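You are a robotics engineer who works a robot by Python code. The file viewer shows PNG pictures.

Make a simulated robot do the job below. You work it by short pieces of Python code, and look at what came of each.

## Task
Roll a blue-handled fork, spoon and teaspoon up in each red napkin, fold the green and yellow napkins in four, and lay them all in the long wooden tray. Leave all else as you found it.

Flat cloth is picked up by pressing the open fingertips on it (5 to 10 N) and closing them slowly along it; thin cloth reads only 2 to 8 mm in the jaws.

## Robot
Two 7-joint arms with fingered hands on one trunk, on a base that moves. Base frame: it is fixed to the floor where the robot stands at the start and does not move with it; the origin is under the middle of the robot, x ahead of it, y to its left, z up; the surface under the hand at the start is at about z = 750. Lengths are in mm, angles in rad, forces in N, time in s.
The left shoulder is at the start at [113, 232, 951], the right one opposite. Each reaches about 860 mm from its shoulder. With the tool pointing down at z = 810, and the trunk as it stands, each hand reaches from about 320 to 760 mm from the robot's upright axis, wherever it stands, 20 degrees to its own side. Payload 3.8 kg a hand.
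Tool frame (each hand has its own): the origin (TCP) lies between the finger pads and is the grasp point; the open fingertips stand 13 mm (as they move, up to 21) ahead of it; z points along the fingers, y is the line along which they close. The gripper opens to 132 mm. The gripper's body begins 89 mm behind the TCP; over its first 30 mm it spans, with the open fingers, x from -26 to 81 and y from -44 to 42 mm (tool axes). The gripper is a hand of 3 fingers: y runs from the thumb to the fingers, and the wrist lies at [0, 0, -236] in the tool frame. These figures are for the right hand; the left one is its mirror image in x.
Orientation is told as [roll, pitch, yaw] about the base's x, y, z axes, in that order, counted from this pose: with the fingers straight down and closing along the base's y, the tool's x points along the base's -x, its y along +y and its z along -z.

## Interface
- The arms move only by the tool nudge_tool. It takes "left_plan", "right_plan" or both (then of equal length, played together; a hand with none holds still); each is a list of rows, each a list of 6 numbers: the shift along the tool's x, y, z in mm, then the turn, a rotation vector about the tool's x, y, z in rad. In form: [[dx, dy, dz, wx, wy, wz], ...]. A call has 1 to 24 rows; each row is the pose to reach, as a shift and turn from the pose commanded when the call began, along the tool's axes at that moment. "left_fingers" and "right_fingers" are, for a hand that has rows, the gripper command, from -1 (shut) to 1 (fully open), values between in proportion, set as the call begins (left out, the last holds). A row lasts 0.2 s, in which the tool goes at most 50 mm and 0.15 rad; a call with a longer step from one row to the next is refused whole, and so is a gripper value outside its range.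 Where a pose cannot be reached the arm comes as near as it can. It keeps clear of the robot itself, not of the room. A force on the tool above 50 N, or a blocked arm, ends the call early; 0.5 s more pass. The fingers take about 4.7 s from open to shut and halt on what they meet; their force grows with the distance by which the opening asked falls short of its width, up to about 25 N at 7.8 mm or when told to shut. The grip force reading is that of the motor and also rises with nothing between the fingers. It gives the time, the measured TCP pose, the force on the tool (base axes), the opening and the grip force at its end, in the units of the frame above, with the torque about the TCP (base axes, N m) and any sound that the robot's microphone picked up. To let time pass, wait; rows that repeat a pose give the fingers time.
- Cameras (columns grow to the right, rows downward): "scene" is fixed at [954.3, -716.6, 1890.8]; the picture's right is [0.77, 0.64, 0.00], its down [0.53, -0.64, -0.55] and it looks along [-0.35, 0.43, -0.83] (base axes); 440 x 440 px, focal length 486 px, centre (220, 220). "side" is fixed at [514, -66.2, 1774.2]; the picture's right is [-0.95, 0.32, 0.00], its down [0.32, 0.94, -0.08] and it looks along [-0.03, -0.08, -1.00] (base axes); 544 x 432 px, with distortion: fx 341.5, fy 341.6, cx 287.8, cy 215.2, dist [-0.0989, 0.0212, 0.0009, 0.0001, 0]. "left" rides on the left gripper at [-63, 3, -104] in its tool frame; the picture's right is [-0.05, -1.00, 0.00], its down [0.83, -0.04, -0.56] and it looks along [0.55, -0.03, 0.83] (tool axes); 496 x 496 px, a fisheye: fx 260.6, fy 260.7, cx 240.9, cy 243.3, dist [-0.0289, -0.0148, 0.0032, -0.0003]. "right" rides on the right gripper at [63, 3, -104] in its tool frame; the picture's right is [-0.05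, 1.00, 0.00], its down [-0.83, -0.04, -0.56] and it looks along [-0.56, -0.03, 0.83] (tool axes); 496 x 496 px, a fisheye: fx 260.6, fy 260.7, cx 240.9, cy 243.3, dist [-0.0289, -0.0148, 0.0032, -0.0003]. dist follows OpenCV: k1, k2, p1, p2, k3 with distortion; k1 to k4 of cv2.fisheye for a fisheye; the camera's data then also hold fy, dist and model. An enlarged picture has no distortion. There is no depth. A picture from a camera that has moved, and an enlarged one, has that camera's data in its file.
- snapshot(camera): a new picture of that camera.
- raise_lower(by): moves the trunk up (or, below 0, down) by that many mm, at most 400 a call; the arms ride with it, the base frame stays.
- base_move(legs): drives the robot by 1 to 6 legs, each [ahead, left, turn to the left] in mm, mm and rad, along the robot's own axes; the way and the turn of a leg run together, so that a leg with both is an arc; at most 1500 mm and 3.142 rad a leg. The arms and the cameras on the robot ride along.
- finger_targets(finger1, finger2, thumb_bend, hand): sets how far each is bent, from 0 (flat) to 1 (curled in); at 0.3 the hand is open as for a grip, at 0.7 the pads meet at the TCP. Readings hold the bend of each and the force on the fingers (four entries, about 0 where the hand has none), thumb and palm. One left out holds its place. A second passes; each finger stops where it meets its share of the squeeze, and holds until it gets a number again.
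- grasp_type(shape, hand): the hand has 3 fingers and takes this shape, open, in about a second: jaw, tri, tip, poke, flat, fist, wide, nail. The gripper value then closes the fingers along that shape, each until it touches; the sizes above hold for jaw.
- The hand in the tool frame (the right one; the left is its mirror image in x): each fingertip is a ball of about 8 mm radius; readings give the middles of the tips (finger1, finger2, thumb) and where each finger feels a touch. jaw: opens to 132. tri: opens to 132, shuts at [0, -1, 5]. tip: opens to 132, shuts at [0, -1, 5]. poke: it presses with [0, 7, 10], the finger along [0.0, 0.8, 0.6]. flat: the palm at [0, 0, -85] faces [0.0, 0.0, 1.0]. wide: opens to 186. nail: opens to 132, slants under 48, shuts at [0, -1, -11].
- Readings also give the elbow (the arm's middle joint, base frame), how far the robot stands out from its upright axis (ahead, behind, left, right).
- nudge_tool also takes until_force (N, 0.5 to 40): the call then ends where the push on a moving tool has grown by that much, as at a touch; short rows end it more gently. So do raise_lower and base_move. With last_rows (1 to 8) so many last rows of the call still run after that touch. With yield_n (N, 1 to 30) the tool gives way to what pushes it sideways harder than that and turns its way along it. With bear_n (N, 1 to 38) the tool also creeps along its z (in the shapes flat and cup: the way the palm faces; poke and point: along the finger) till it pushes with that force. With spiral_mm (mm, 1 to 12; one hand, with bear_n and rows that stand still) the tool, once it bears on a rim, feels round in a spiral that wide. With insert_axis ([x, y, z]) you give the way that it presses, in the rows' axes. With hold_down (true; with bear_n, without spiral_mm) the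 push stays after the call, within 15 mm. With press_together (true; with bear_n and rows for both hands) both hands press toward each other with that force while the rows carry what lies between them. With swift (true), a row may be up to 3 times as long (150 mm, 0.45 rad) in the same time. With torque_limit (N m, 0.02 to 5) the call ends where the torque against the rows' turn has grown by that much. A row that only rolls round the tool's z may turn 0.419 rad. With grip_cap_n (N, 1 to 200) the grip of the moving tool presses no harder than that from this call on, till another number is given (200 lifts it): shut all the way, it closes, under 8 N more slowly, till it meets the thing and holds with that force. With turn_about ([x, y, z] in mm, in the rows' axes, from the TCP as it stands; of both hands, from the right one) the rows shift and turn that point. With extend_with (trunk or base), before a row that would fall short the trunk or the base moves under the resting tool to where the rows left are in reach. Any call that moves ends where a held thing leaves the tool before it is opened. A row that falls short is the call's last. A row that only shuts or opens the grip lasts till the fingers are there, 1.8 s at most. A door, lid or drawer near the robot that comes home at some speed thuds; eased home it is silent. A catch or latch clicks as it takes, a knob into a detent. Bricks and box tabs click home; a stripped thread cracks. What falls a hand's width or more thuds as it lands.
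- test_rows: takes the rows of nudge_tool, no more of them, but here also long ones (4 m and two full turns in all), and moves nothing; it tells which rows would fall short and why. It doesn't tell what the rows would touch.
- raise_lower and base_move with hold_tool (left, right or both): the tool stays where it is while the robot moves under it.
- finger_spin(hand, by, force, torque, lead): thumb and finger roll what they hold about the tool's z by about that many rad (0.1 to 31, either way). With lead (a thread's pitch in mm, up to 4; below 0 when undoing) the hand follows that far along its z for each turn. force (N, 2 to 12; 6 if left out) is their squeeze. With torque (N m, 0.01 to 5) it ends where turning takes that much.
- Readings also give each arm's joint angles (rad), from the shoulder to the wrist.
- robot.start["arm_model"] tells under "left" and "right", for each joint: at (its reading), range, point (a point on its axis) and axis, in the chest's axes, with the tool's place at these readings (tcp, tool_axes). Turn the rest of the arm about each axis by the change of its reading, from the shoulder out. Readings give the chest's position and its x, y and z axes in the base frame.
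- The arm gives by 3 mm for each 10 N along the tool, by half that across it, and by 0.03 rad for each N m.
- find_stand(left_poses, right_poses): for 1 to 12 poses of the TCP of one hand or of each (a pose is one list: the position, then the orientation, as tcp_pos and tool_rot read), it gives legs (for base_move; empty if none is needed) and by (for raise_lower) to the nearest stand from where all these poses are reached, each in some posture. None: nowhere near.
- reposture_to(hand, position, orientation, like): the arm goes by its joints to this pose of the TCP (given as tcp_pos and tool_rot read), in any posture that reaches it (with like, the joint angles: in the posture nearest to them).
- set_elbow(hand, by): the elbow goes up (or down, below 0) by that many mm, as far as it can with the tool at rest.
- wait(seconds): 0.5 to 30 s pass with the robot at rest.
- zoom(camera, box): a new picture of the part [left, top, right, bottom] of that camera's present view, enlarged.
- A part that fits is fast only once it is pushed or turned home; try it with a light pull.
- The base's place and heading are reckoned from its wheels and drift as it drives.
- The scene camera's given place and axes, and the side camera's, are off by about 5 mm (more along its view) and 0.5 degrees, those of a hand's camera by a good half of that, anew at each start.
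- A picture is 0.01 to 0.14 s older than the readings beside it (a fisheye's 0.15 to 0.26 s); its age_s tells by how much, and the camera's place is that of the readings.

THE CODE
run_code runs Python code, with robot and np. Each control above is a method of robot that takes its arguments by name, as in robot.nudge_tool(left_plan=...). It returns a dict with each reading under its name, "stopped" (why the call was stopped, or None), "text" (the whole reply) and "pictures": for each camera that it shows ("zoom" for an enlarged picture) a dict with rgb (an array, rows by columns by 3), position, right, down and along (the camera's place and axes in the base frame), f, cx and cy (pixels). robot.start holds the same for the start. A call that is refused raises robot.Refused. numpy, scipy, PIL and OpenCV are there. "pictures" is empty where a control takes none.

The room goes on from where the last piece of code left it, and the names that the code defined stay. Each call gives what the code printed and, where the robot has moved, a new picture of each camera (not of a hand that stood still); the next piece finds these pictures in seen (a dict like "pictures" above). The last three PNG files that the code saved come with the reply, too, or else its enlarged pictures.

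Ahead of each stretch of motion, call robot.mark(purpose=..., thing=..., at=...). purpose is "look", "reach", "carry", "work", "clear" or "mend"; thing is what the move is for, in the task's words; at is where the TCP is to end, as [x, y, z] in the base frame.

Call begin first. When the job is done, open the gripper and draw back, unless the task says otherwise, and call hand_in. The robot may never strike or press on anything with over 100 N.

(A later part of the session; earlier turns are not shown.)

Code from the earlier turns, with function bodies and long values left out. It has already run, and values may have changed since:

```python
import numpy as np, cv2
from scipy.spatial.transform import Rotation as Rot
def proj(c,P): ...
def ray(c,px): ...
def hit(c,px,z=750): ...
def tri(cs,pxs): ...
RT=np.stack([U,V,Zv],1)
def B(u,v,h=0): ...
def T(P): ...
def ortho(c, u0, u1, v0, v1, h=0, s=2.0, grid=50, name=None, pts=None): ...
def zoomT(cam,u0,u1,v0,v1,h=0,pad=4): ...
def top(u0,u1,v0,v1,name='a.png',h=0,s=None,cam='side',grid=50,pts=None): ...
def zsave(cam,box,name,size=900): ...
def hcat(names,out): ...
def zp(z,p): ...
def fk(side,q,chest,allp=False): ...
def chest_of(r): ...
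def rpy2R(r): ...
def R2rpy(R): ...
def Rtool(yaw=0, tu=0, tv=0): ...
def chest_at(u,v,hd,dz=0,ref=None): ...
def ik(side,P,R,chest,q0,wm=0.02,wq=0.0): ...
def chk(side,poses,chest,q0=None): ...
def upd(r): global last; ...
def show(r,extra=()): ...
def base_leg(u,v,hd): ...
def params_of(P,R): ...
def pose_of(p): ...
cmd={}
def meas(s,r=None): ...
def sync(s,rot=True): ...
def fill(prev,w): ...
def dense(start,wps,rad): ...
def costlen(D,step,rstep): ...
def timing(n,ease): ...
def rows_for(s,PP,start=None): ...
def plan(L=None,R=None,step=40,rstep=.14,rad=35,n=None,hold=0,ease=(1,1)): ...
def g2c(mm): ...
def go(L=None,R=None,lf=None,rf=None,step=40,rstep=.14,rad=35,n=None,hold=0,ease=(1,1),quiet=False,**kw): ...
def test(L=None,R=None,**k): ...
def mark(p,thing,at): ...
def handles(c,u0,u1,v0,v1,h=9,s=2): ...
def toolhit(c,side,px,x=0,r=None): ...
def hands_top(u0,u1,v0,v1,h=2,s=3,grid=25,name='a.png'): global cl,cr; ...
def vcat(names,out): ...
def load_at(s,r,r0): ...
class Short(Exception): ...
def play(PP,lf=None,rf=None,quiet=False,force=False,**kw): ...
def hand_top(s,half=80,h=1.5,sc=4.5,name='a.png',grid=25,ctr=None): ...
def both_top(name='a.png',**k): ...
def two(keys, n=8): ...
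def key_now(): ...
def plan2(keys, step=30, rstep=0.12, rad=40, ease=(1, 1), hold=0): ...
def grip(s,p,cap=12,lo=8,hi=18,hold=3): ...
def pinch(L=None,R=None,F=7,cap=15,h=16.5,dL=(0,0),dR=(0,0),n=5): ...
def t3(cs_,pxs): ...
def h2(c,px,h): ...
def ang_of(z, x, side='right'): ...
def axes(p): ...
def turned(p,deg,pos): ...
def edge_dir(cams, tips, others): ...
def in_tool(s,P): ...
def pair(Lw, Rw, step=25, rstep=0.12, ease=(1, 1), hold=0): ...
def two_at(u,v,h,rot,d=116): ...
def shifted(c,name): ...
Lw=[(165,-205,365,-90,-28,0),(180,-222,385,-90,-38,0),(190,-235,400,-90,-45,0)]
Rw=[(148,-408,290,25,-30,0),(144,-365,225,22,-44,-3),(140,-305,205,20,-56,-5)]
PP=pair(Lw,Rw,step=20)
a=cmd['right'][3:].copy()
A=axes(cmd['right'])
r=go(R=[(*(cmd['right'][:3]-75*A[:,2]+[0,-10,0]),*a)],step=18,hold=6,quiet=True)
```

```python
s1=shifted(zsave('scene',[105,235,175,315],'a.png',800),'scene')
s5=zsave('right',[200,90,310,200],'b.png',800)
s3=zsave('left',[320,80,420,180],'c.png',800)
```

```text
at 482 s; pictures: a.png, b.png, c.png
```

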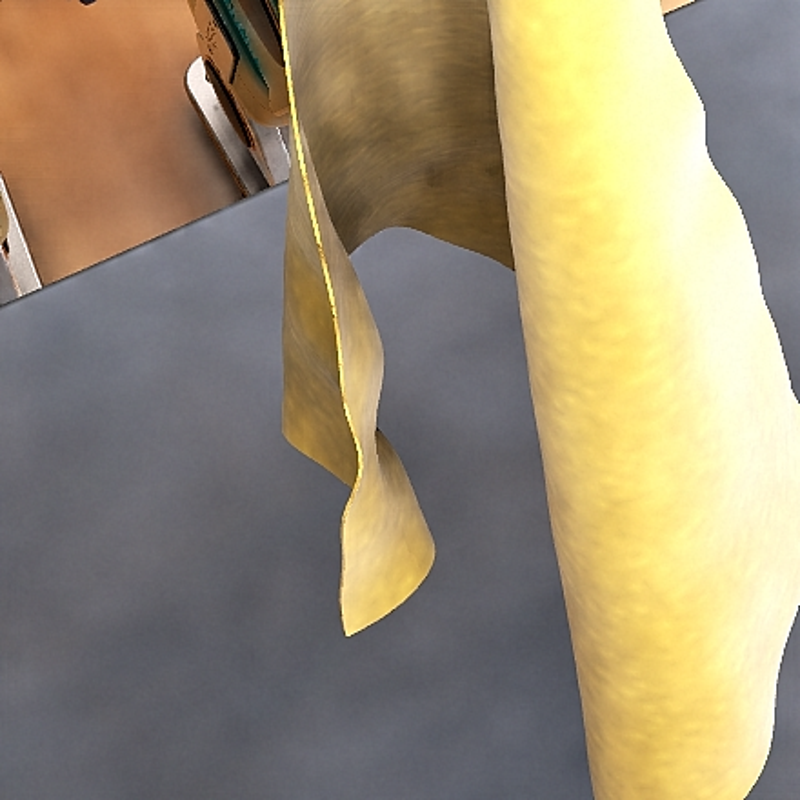

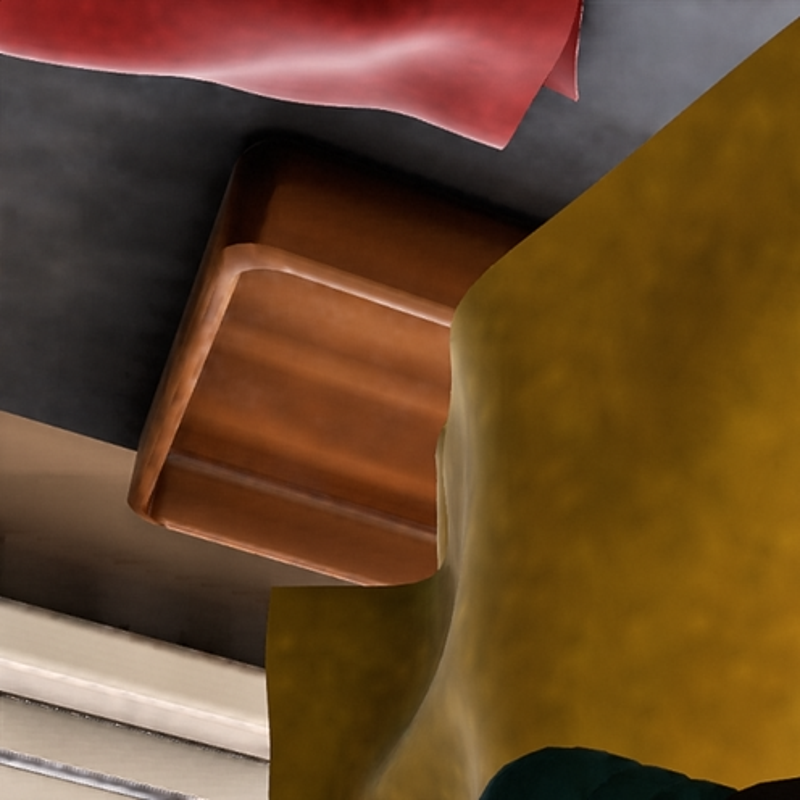

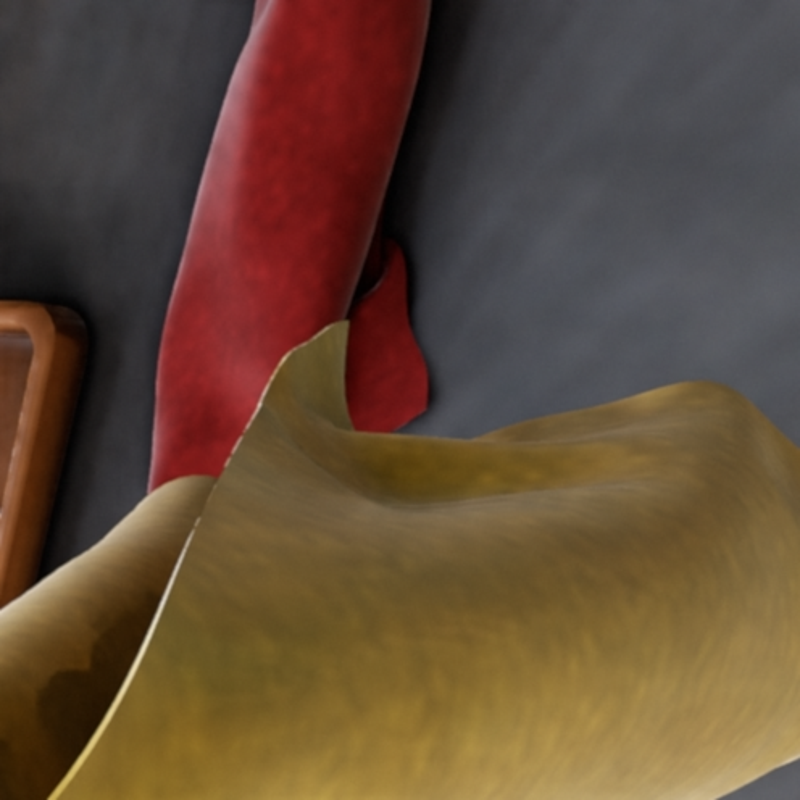

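```python
C0,e=t3([s1,s5,s3],[(346,636),(271,589),(348,321)]);print(C0,e)
K,e=t3([s1,s5,s3],[(435,555),(437,572),(352,430)]);print(K,e,K-C0)
M,e=t3([s1,s5],[(284,436),(455,315)]);print(M,e)
U,e=t3([s1,s3],[(343,515),(283,357)]);print(U,e,U-C0)
E3=(K-C0)/np.linalg.norm(K-C0);E2=np.array([0,.1,1.])
for deg,pos in((-30,(190,-235,400)),(-50,(190,-235,400)),(-70,(190,-235,400))):
    L_=turned(cmd['left'],deg,pos);Rz=Rot.from_euler('z',deg,degrees=True).as_matrix()
    C=np.array(pos)+Rz@(C0-cmd['left'][:3]);z=Rz@E3;z[2]=0;z=z/np.linalg.norm(z)+[0,0,-.45]
    for sg in(-1,1):
        a=ang_of(z,sg*E2,'right');zz=axes([0,0,0,*a])[:,2]
        print(deg,np.round(L_),C,a)
        test(L=[L_],R=[(*(C-70*zz),*a),(*(C+10*zz),*a)])
```

```text
[ 214.4 -311.8  170.3] [3.3 2.5 1.6]
[ 204.7 -288.4  165. ] [1.5 4.4 3. ] [-9.7 23.4 -5.3]
[ 152.9 -304.9  149.2] [2.6 2.6]
[ 209.9 -305.   210.6] [1.5 1.5] [-4.5  6.8 40.3]
-30 [ 190. -235.  400. -112.  -41.   21.] [ 172.7 -313.7  170.3] [ 73.  -16.1 -64.7]
Traceback (most recent call last):
  File "code161", line 12, in <module>
    test(L=[L_],R=[(*(C-70*zz),*a),(*(C+10*zz),*a)])
    ~~~~^^^^^^^^^^^^^^^^^^^^^^^^^^^^^^^^^^^^^^^^^^^^
  File "code9", line 82, in test
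    r=robot.test_rows(**{s+'_plan':rows_for(s,PP[s][idx]) for s in PP});print('N',N,r['text'])
Refused: -3195.8018308284577 is not a number from -1500 to 1500
at 482 s; pictures: none, as the robot has not moved
```

```python
U=RT[:,0].copy();V=RT[:,1].copy();print(T(B(100,200,30)))
for deg,pos in((-30,(190,-235,400)),(-50,(190,-235,400)),(-70,(190,-235,400))):
    L_=turned(cmd['left'],deg,pos);Rz=Rot.from_euler('z',deg,degrees=True).as_matrix()
    C=np.array(pos)+Rz@(C0-cmd['left'][:3]);z=Rz@E3;z[2]=0;z=z/np.linalg.norm(z)+[0,0,-.45]
    a=ang_of(z,-E2,'right');zz=axes([0,0,0,*a])[:,2]
    print(deg,np.round(L_),C,a,zz)
    test(L=[L_],R=[(*(C-70*zz),*a),(*(C+10*zz),*a)])
```

```text
[100. 200.  30.]
-30 [ 190. -235.  400. -112.  -41.   21.] [ 172.7 -313.7  170.3] [ 73.  -16.1 -64.7] [ 0.1  0.9 -0.4]
N 12 every row is in reach
left fingertips at the last pose, as now bent (base frame): [[545.0, -424.0, 1147.0], [562.0, -406.0, 1148.0], [550.0, -411.0, 1145.0]]
right fingertips at the last pose, as now bent (base frame): [[489.0, -458.0, 903.0], [492.0, -449.0, 925.0], [532.0, -478.0, 915.0]]
-50 [ 190. -235.  400. -130.  -33.   33.] [ 146.9 -303.1  170.3] [ 41.1 -45.7 -54. ] [ 0.4  0.8 -0.4]
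N 10 every row is in reach
left fingertips at the last pose, as now bent (base frame): [[541.0, -421.0, 1147.0], [562.0, -411.0, 1148.0], [550.0, -411.0, 1145.0]]
right fingertips at the last pose, as now bent (base frame): [[476.0, -435.0, 902.0], [482.0, -427.0, 924.0], [511.0, -468.0, 916.0]]
-70 [ 190. -235.  400. -153.  -19.   42.] [ 126.2 -284.2  170.3] [ 25.1 -58.6 -38. ] [ 0.7  0.6 -0.4]
N 11 left hand would fall short: row 8, 9, 10, 11 (row 8: joint 7 at its end (1 is at the shoulder); short by 0.0 mm and 0.122 rad; another posture of the arm reaches the last pose; with extend_with the robot looks for a place from which the rows are in reach)
left fingertips at the last pose, as now bent (base frame): [[538.0, -417.0, 1147.0], [562.0, -415.0, 1148.0], [550.0, -412.0, 1145.0]]
right fingertips at the last pose, as now bent (base frame): [[473.0, -408.0, 902.0], [481.0, -402.0, 924.0], [494.0, -450.0, 917.0]]
at 482 s; pictures: scene, side
```

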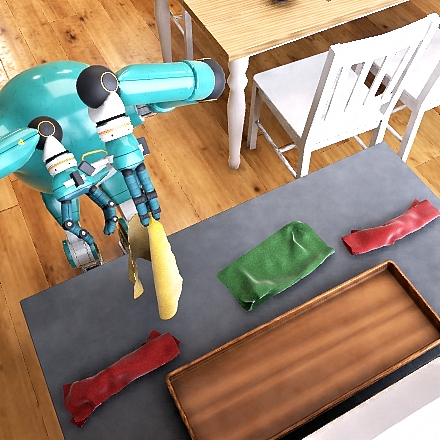

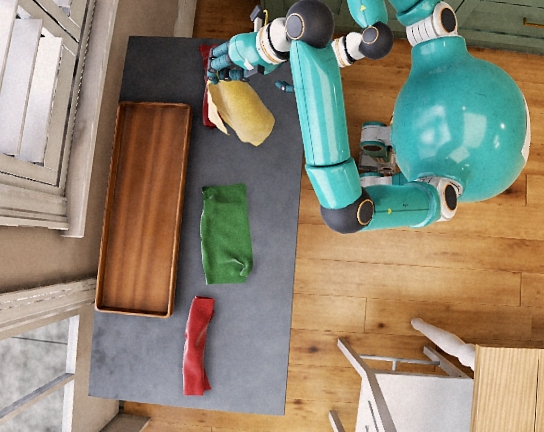

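```python
deg=-40;pos=(190,-235,400)
L_=turned(cmd['left'],deg,pos);Rz=Rot.from_euler('z',deg,degrees=True).as_matrix()
C=np.array(pos)+Rz@(C0-cmd['left'][:3]);z=Rz@E3;z[2]=0;z=z/np.linalg.norm(z)+[0,0,-.4]
a=ang_of(z,-E2,'right');A=axes([0,0,0,*a]);G=C-21*A[:,0]+10*A[:,2];print(a,G)
mark('mend','yellow napkin: take the corner again',G)
mid=(np.array(cmd['right'][3:])+a)/2
r=go(L=[L_],R=[(92,-385,240,*mid),(*(G-70*A[:,2]),*a)],rf=28,step=14,rstep=.085,hold=8,quiet=True)
s1=shifted(zsave('scene',[70,215,170,315],'a.png',900),'scene')
s5=zsave('right',[170,130,320,280],'b.png',800)
s3=zsave('left',[320,70,440,190],'c.png',800)
```

```text
[ 51.5 -36.9 -62.3] [ 163.8 -293.   186.1]
at 486 s; pictures: scene, right, left, side, a.png, b.png, c.png
```

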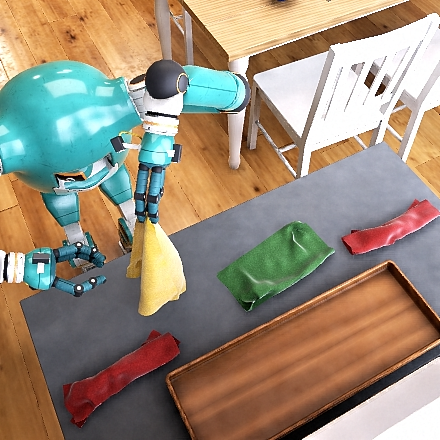

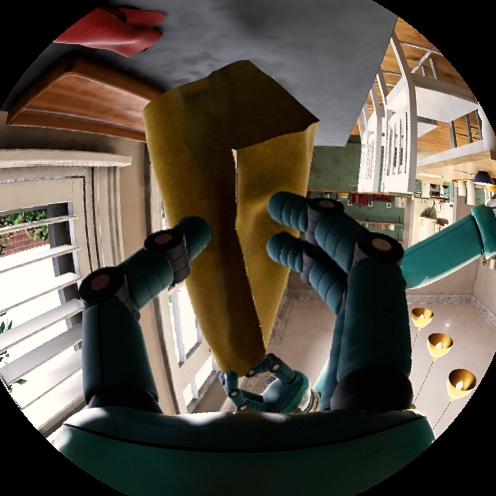

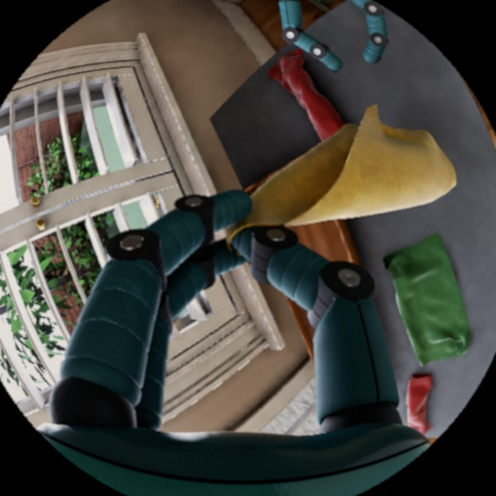

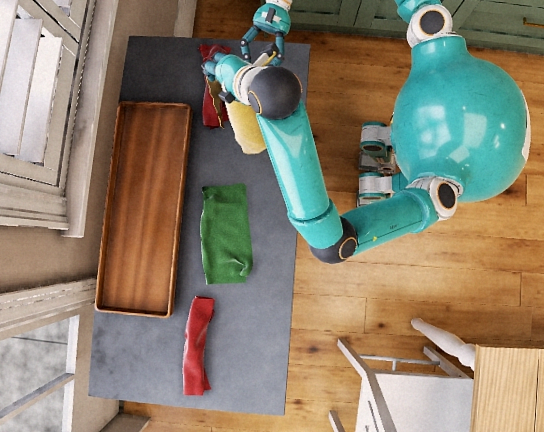

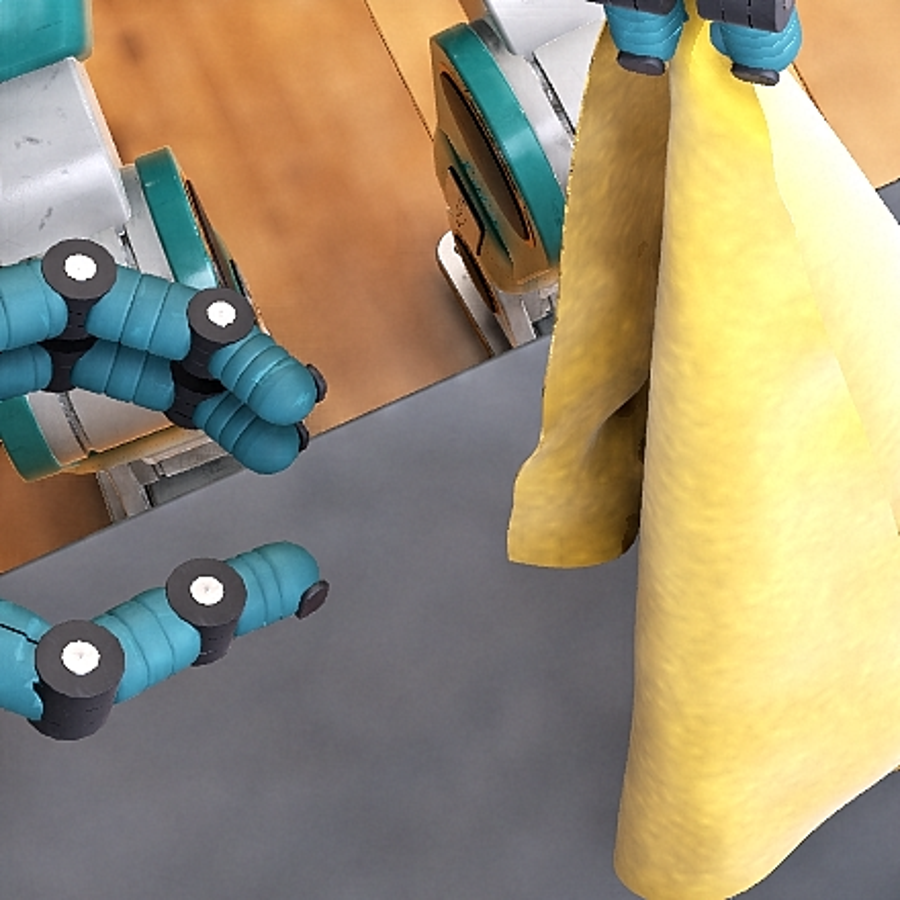

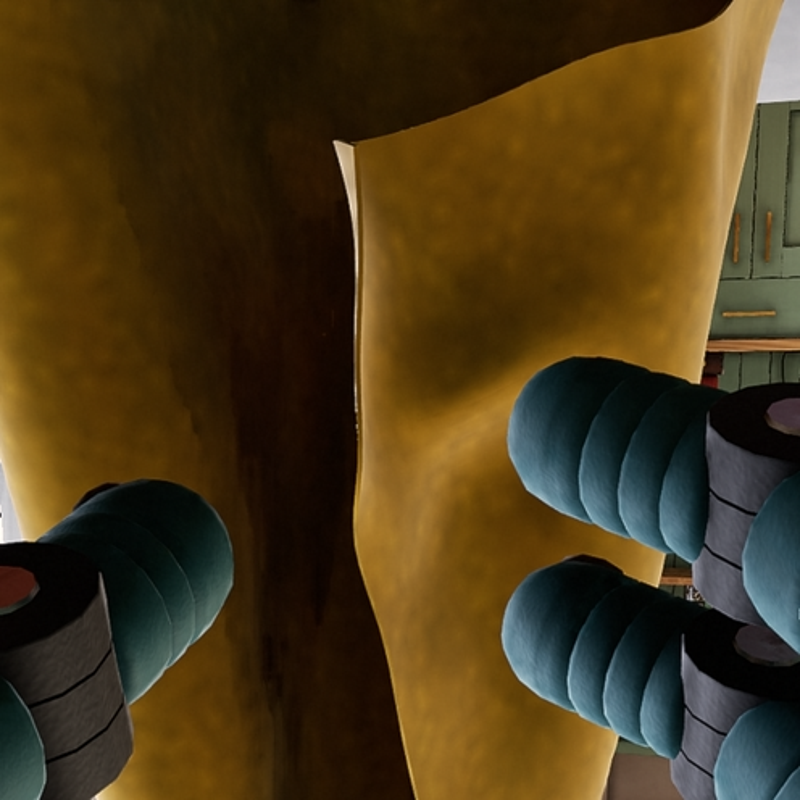

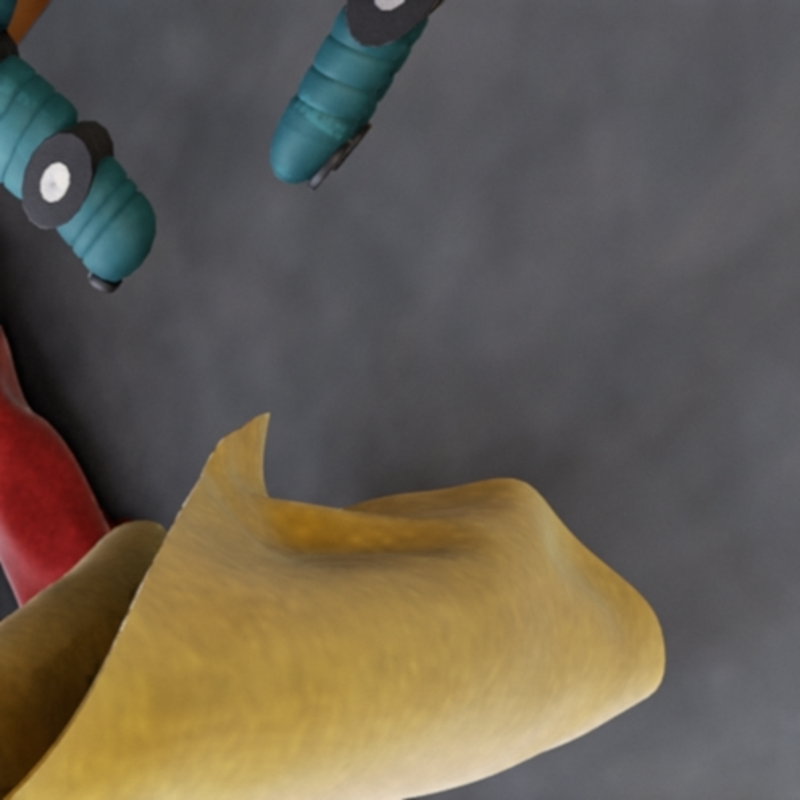

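```python
C,e=t3([s1,s5,s3],[(508,560),(355,143),(269,412)]);print(C,e,in_tool('right',C))
Up,e=t3([s1,s5,s3],[(517,475),(356,535),(217,443)]);print(in_tool('right',Up),e)
C=t3([s1,s5],[(508,560),(355,143)])[0];print(C)
G=C-21*A[:,0]+9*A[:,2]
r=go(R=[(*G,*a)],rf=22,step=13,quiet=True)
s1=shifted(zsave('scene',[95,240,165,310],'a.png',800),'scene')
s5=zsave('right',[170,130,320,280],'b.png',800)
s3=zsave('left',[330,70,420,160],'c.png',800)
```

```text
[ 158.4 -308.5  165.7] [2.7 3.7 4.4] [25.3  1.5 63.5]
[-24.9  -1.9  53.6] [3.5 4.3 6.4]
[ 159.8 -311.5  167.6]
at 489 s; pictures: scene, right, side, a.png, b.png, c.png
```

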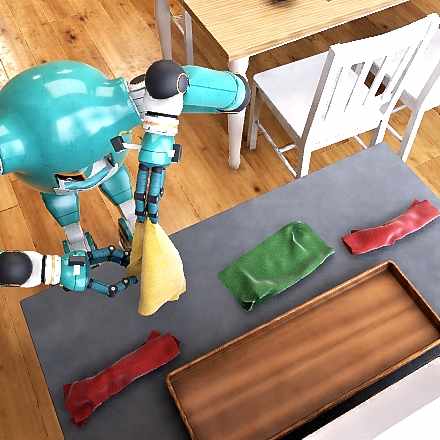

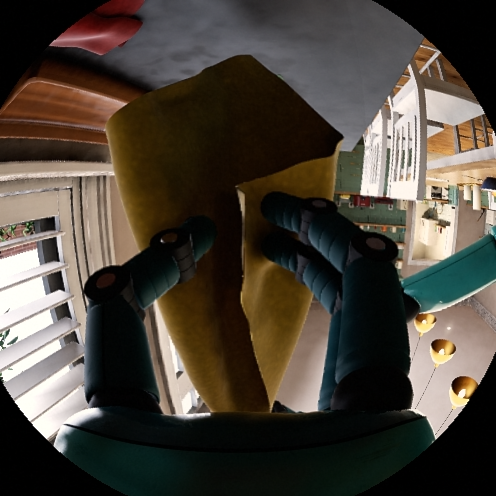

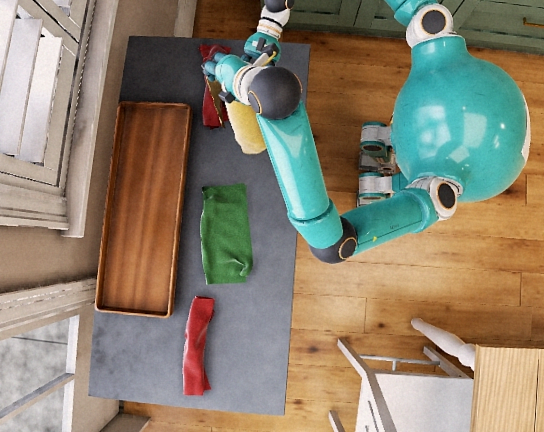

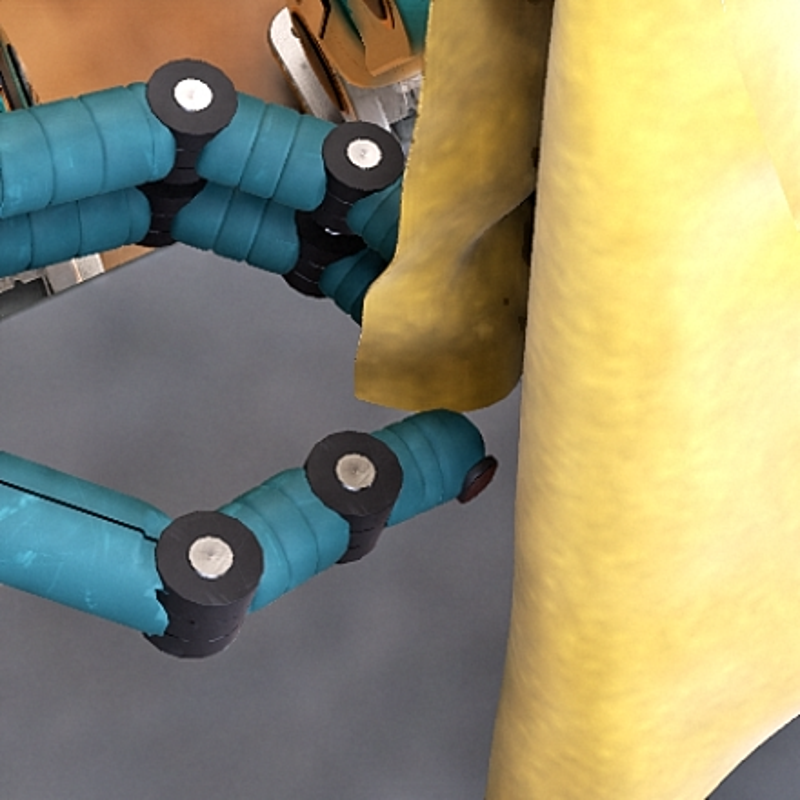

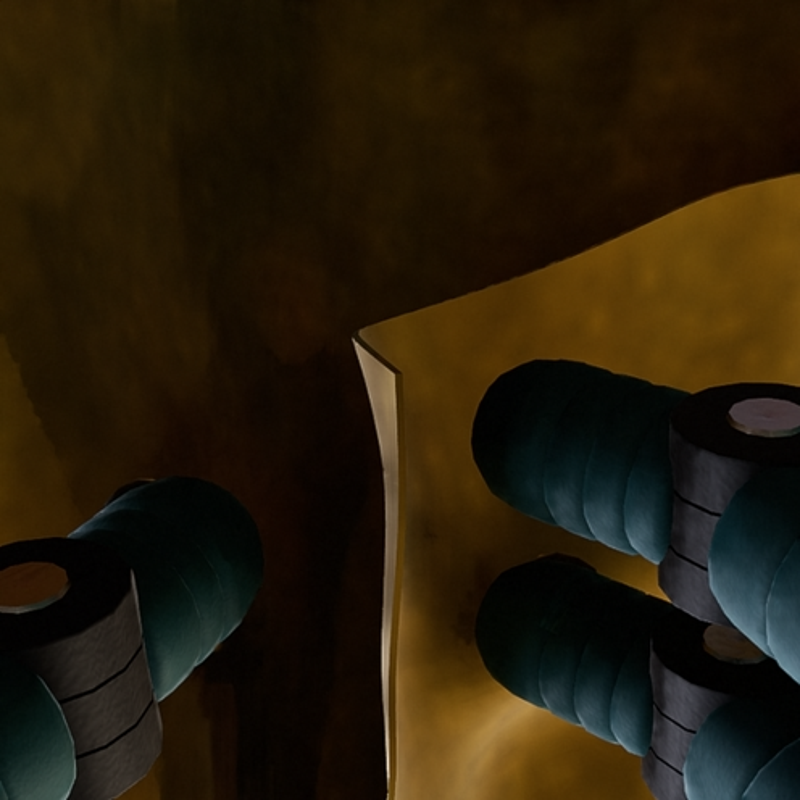

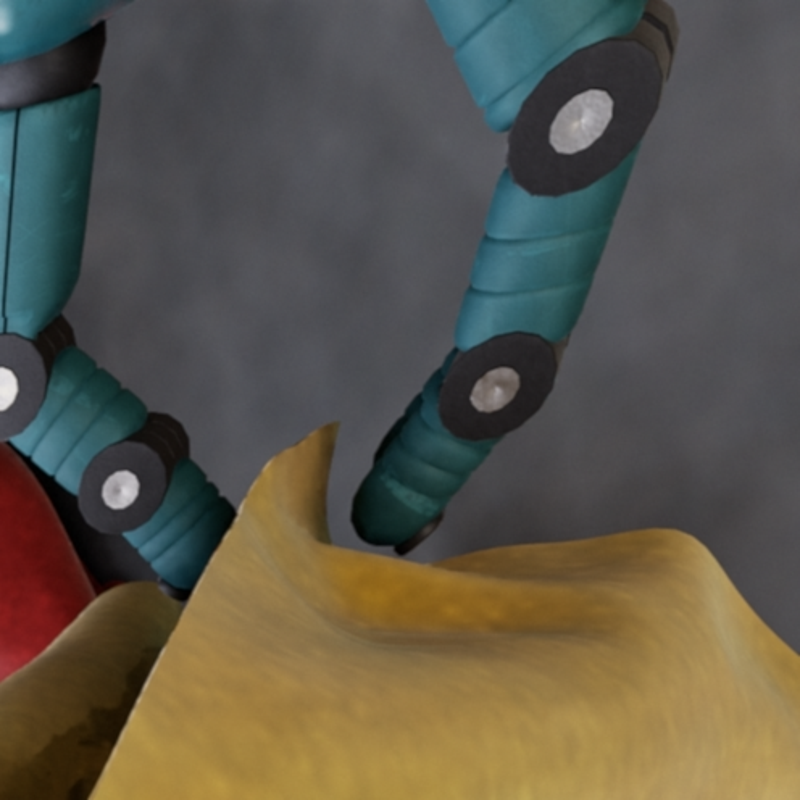

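```python
r=go(R=[(*(G+2*A[:,1]-2*A[:,0]),*a)],n=2,hold=9,rf=0,grip_cap_n=18,quiet=True)
print(r['right_grasp_force'],r['right_fingertips'],np.linalg.norm(cmd['left'][:3]-cmd['right'][:3]))
assert r['right_grasp_force']>12
mark('work','yellow napkin: spread it',(130,-320,335))
Lw=[(175,-228,385,-113,-33,20),(155,-218,362,-103,-27,11),(138,-210,343,-95,-22,4),(130,-206,335,-90,-18,0)]
Rw=[(155,-352,195,60,-33,-48),(145,-410,240,72,-27,-30),(135,-432,298,83,-22,-12),(130,-434,335,90,-18,0)]
PP=pair(Lw,Rw,step=20,hold=3);print(len(PP['left']),np.round(np.linalg.norm(PP['left'][:,:3]-PP['right'][:,:3],axis=1)))
r=play(PP,quiet=True)
print(r['left_grasp_force'],r['right_grasp_force'],r['left_wrist_force'],r['right_wrist_force'])
s1=shifted(zsave('scene',[15,200,195,380],'a.png',1000),'scene')
s2=shifted(zsave('side',[180,0,320,170],'b.png',900),'side')
```

```text
18.2 [[12.8, 2.0, 5.1], [-11.7, 5.8, 6.5], [-0.2, -8.0, 6.5]] 224.30118899045297
17 [225. 226. 227. 228. 229. 228. 228. 227. 227. 227. 226. 227. 227. 228. 228. 228. 228.]
18.3 18.1 [0.1, -0.1, 1.0] [-0.2, -0.2, -0.7]
at 496 s; pictures: scene, right, left, side, a.png, b.png
```

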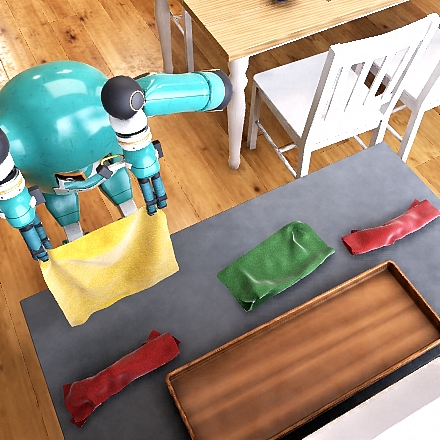

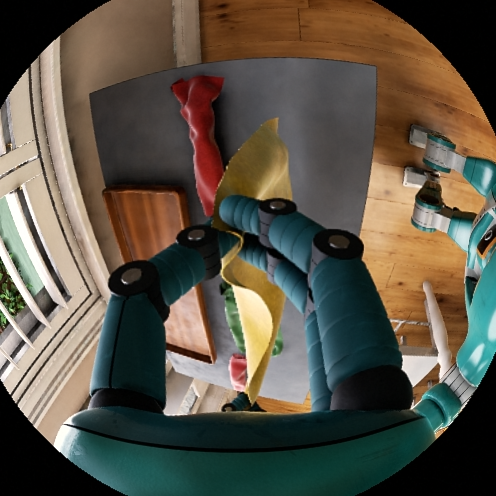

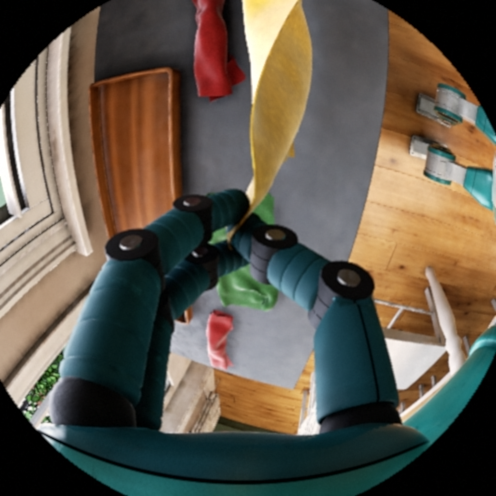

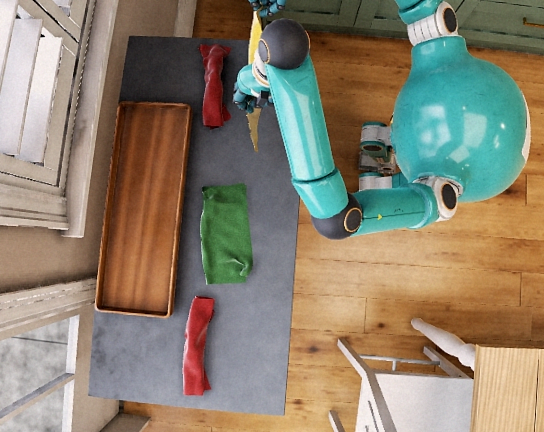

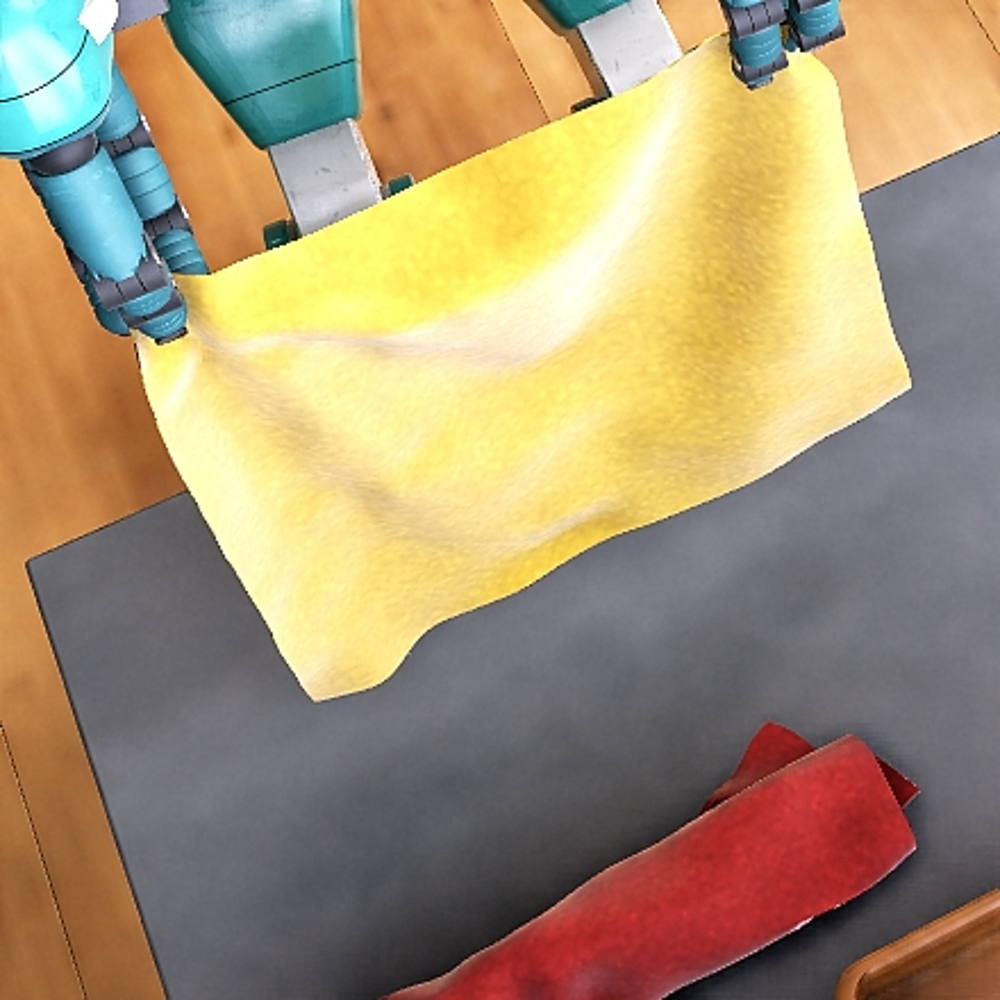

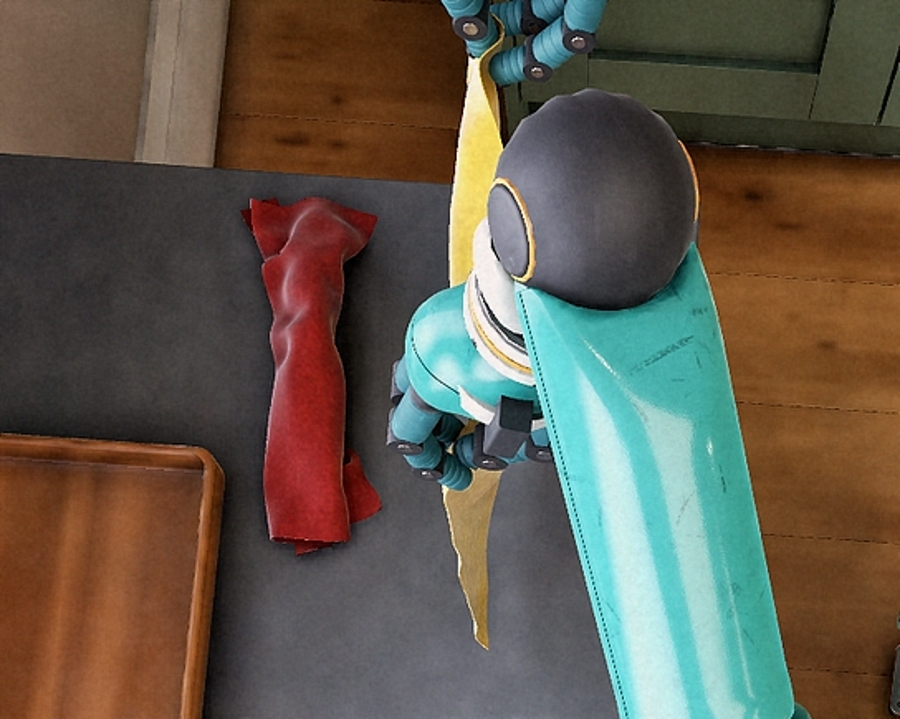

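```python
Pb,e=t3([s1,s2],[(911,385),(488,650)]);print(Pb,e,cmd['left'][2]-Pb[2])
Lh=float(np.clip(cmd['left'][2]-Pb[2],230,275))
mark('work','yellow napkin: fold in half',(245,-300,130))
W=[(62,-308,Lh+38,-14),(62,-304,Lh+8,-14),(118,-300,Lh-42,-18),(195,-300,Lh-95,-24),(243,-300,Lh-118,-28)]
PP=pair([(u,v+117,h,-90,t,0) for u,v,h,t in W],[(u,v-117,h,90,t,0) for u,v,h,t in W],step=20);print(len(PP['left']))
r=play(PP,quiet=True)
print(r['left_grasp_force'],r['right_grasp_force'],cmd)
top(-10,290,-500,-100,'a.png',cam='side',grid=25,h=2,s=2.3);top(-10,290,-500,-100,'b.png',cam='scene',grid=25,h=2,s=2.3);hands_top(0,260,-500,-100,h=2,s=2,name='c.png')
```

```text
[ 135.7 -179.5   50.5] [0.5 0.5] 284.5
18
17.9 18.1 {'left': array([ 243., -183.,  157.,  -90.,  -28.,    0.]), 'right': array([ 243., -417.,  157.,   90.,  -28.,    0.])}
at 500 s; pictures: scene, right, left, side, a.png, b.png, c.png
```

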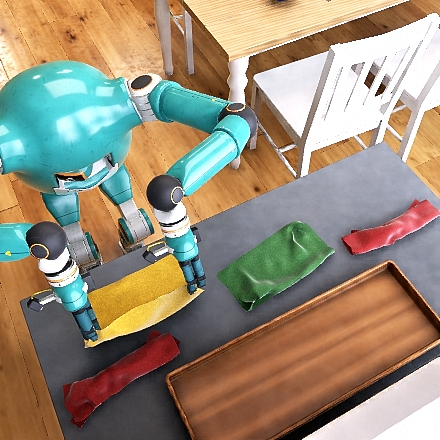

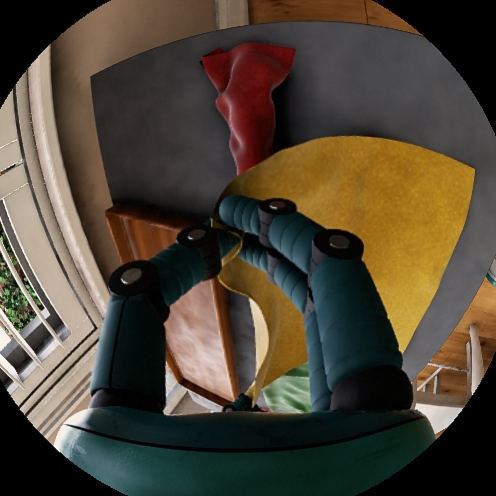

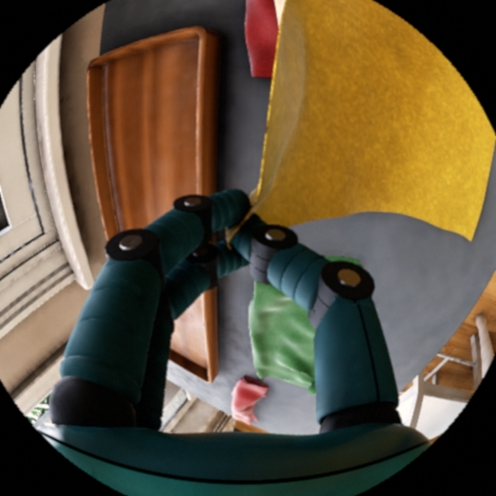

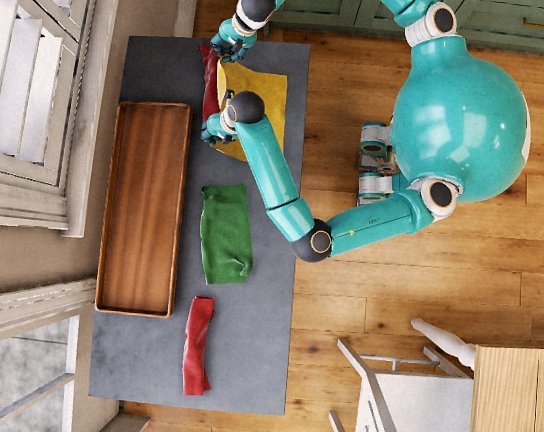

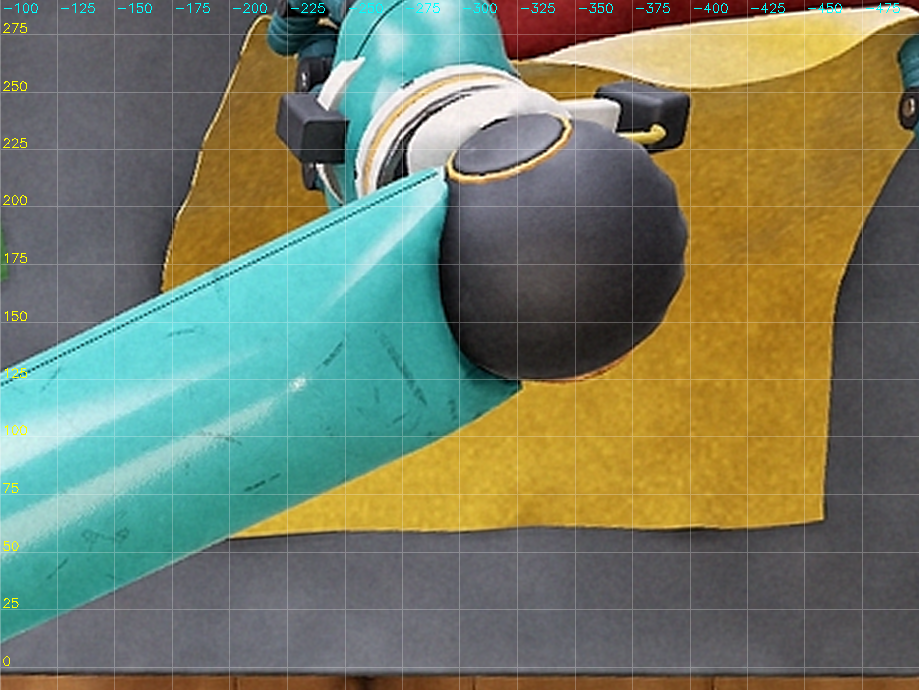

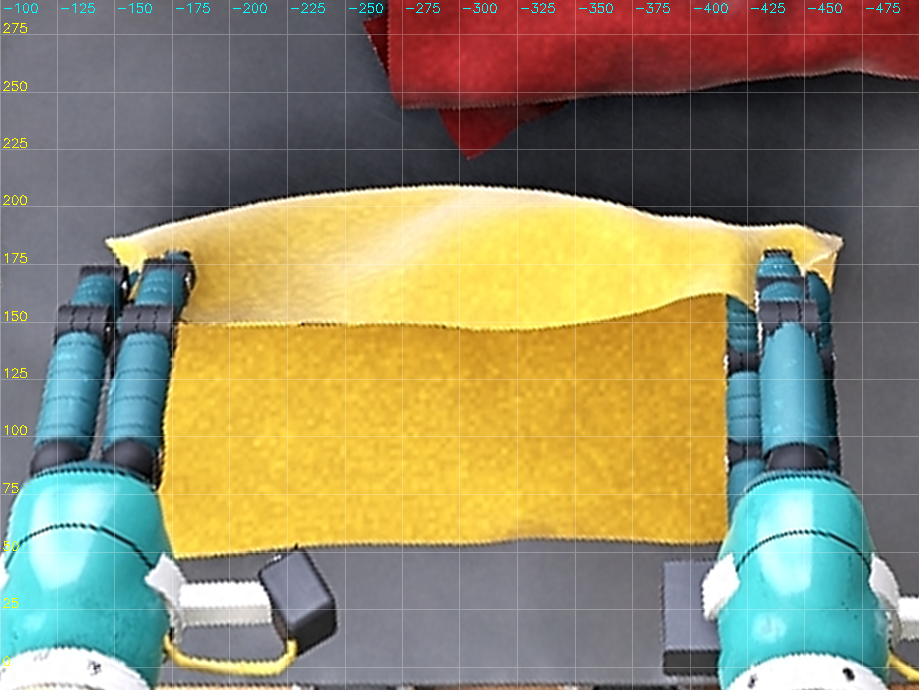

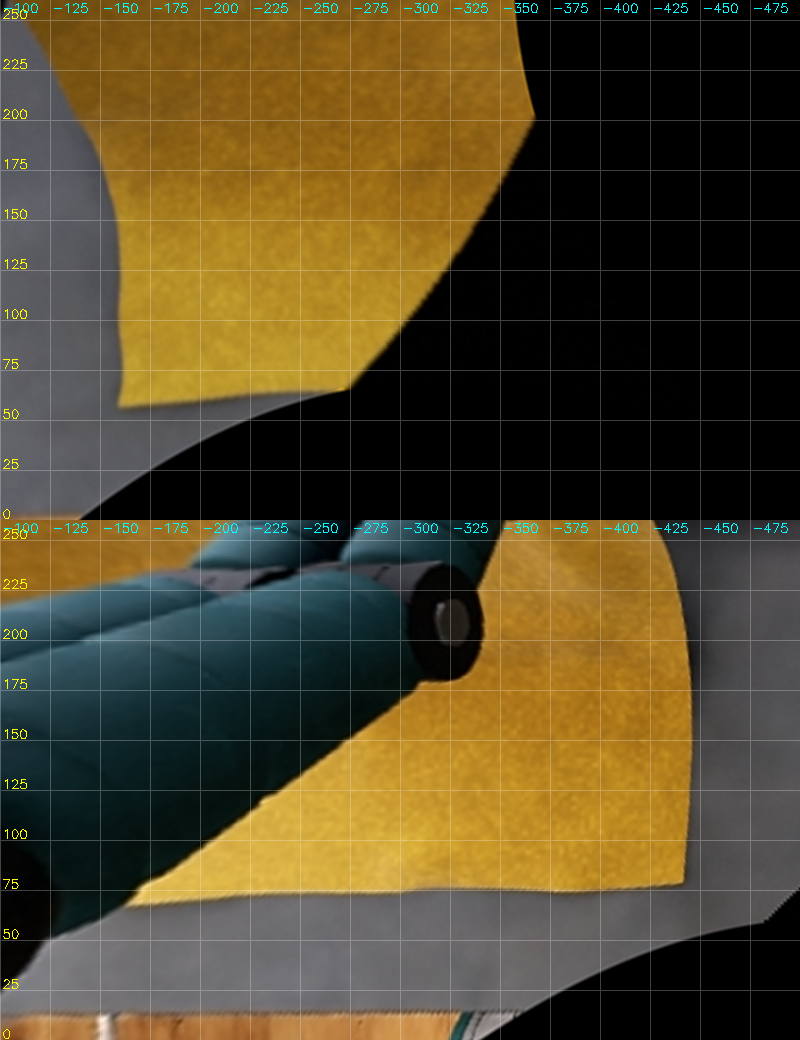

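```python
mark('work','yellow napkin: fold in half',(80,-303,25))
W=[(212,-301,135,1),(155,-302,108,2.5),(102,-303,58,3),(81,-303,26,3)]
Ls=[two_at(*w,d=118)[0]+(-90+w[3],-32,0) for w in W];Rs=[two_at(*w,d=118)[1]+(90+w[3],-32,0) for w in W]
PP=pair(Ls,Rs,step=15);print(len(PP['left']))
r=play(PP,quiet=True)
print(r['left_grasp_force'],r['right_grasp_force'],meas('left'),meas('right'))
top(-10,290,-500,-100,'b.png',cam='scene',grid=25,h=4,s=2.3);hands_top(0,260,-500,-100,h=4,s=2,name='c.png')
```

```text
16
18.5 18.1 [  73.7 -185.4   25.8  -87.1  -31.8    0.1] [  86.  -421.    26.1   92.9  -32.1   -0.1]
at 503 s; pictures: scene, right, left, side, b.png, c.png
```

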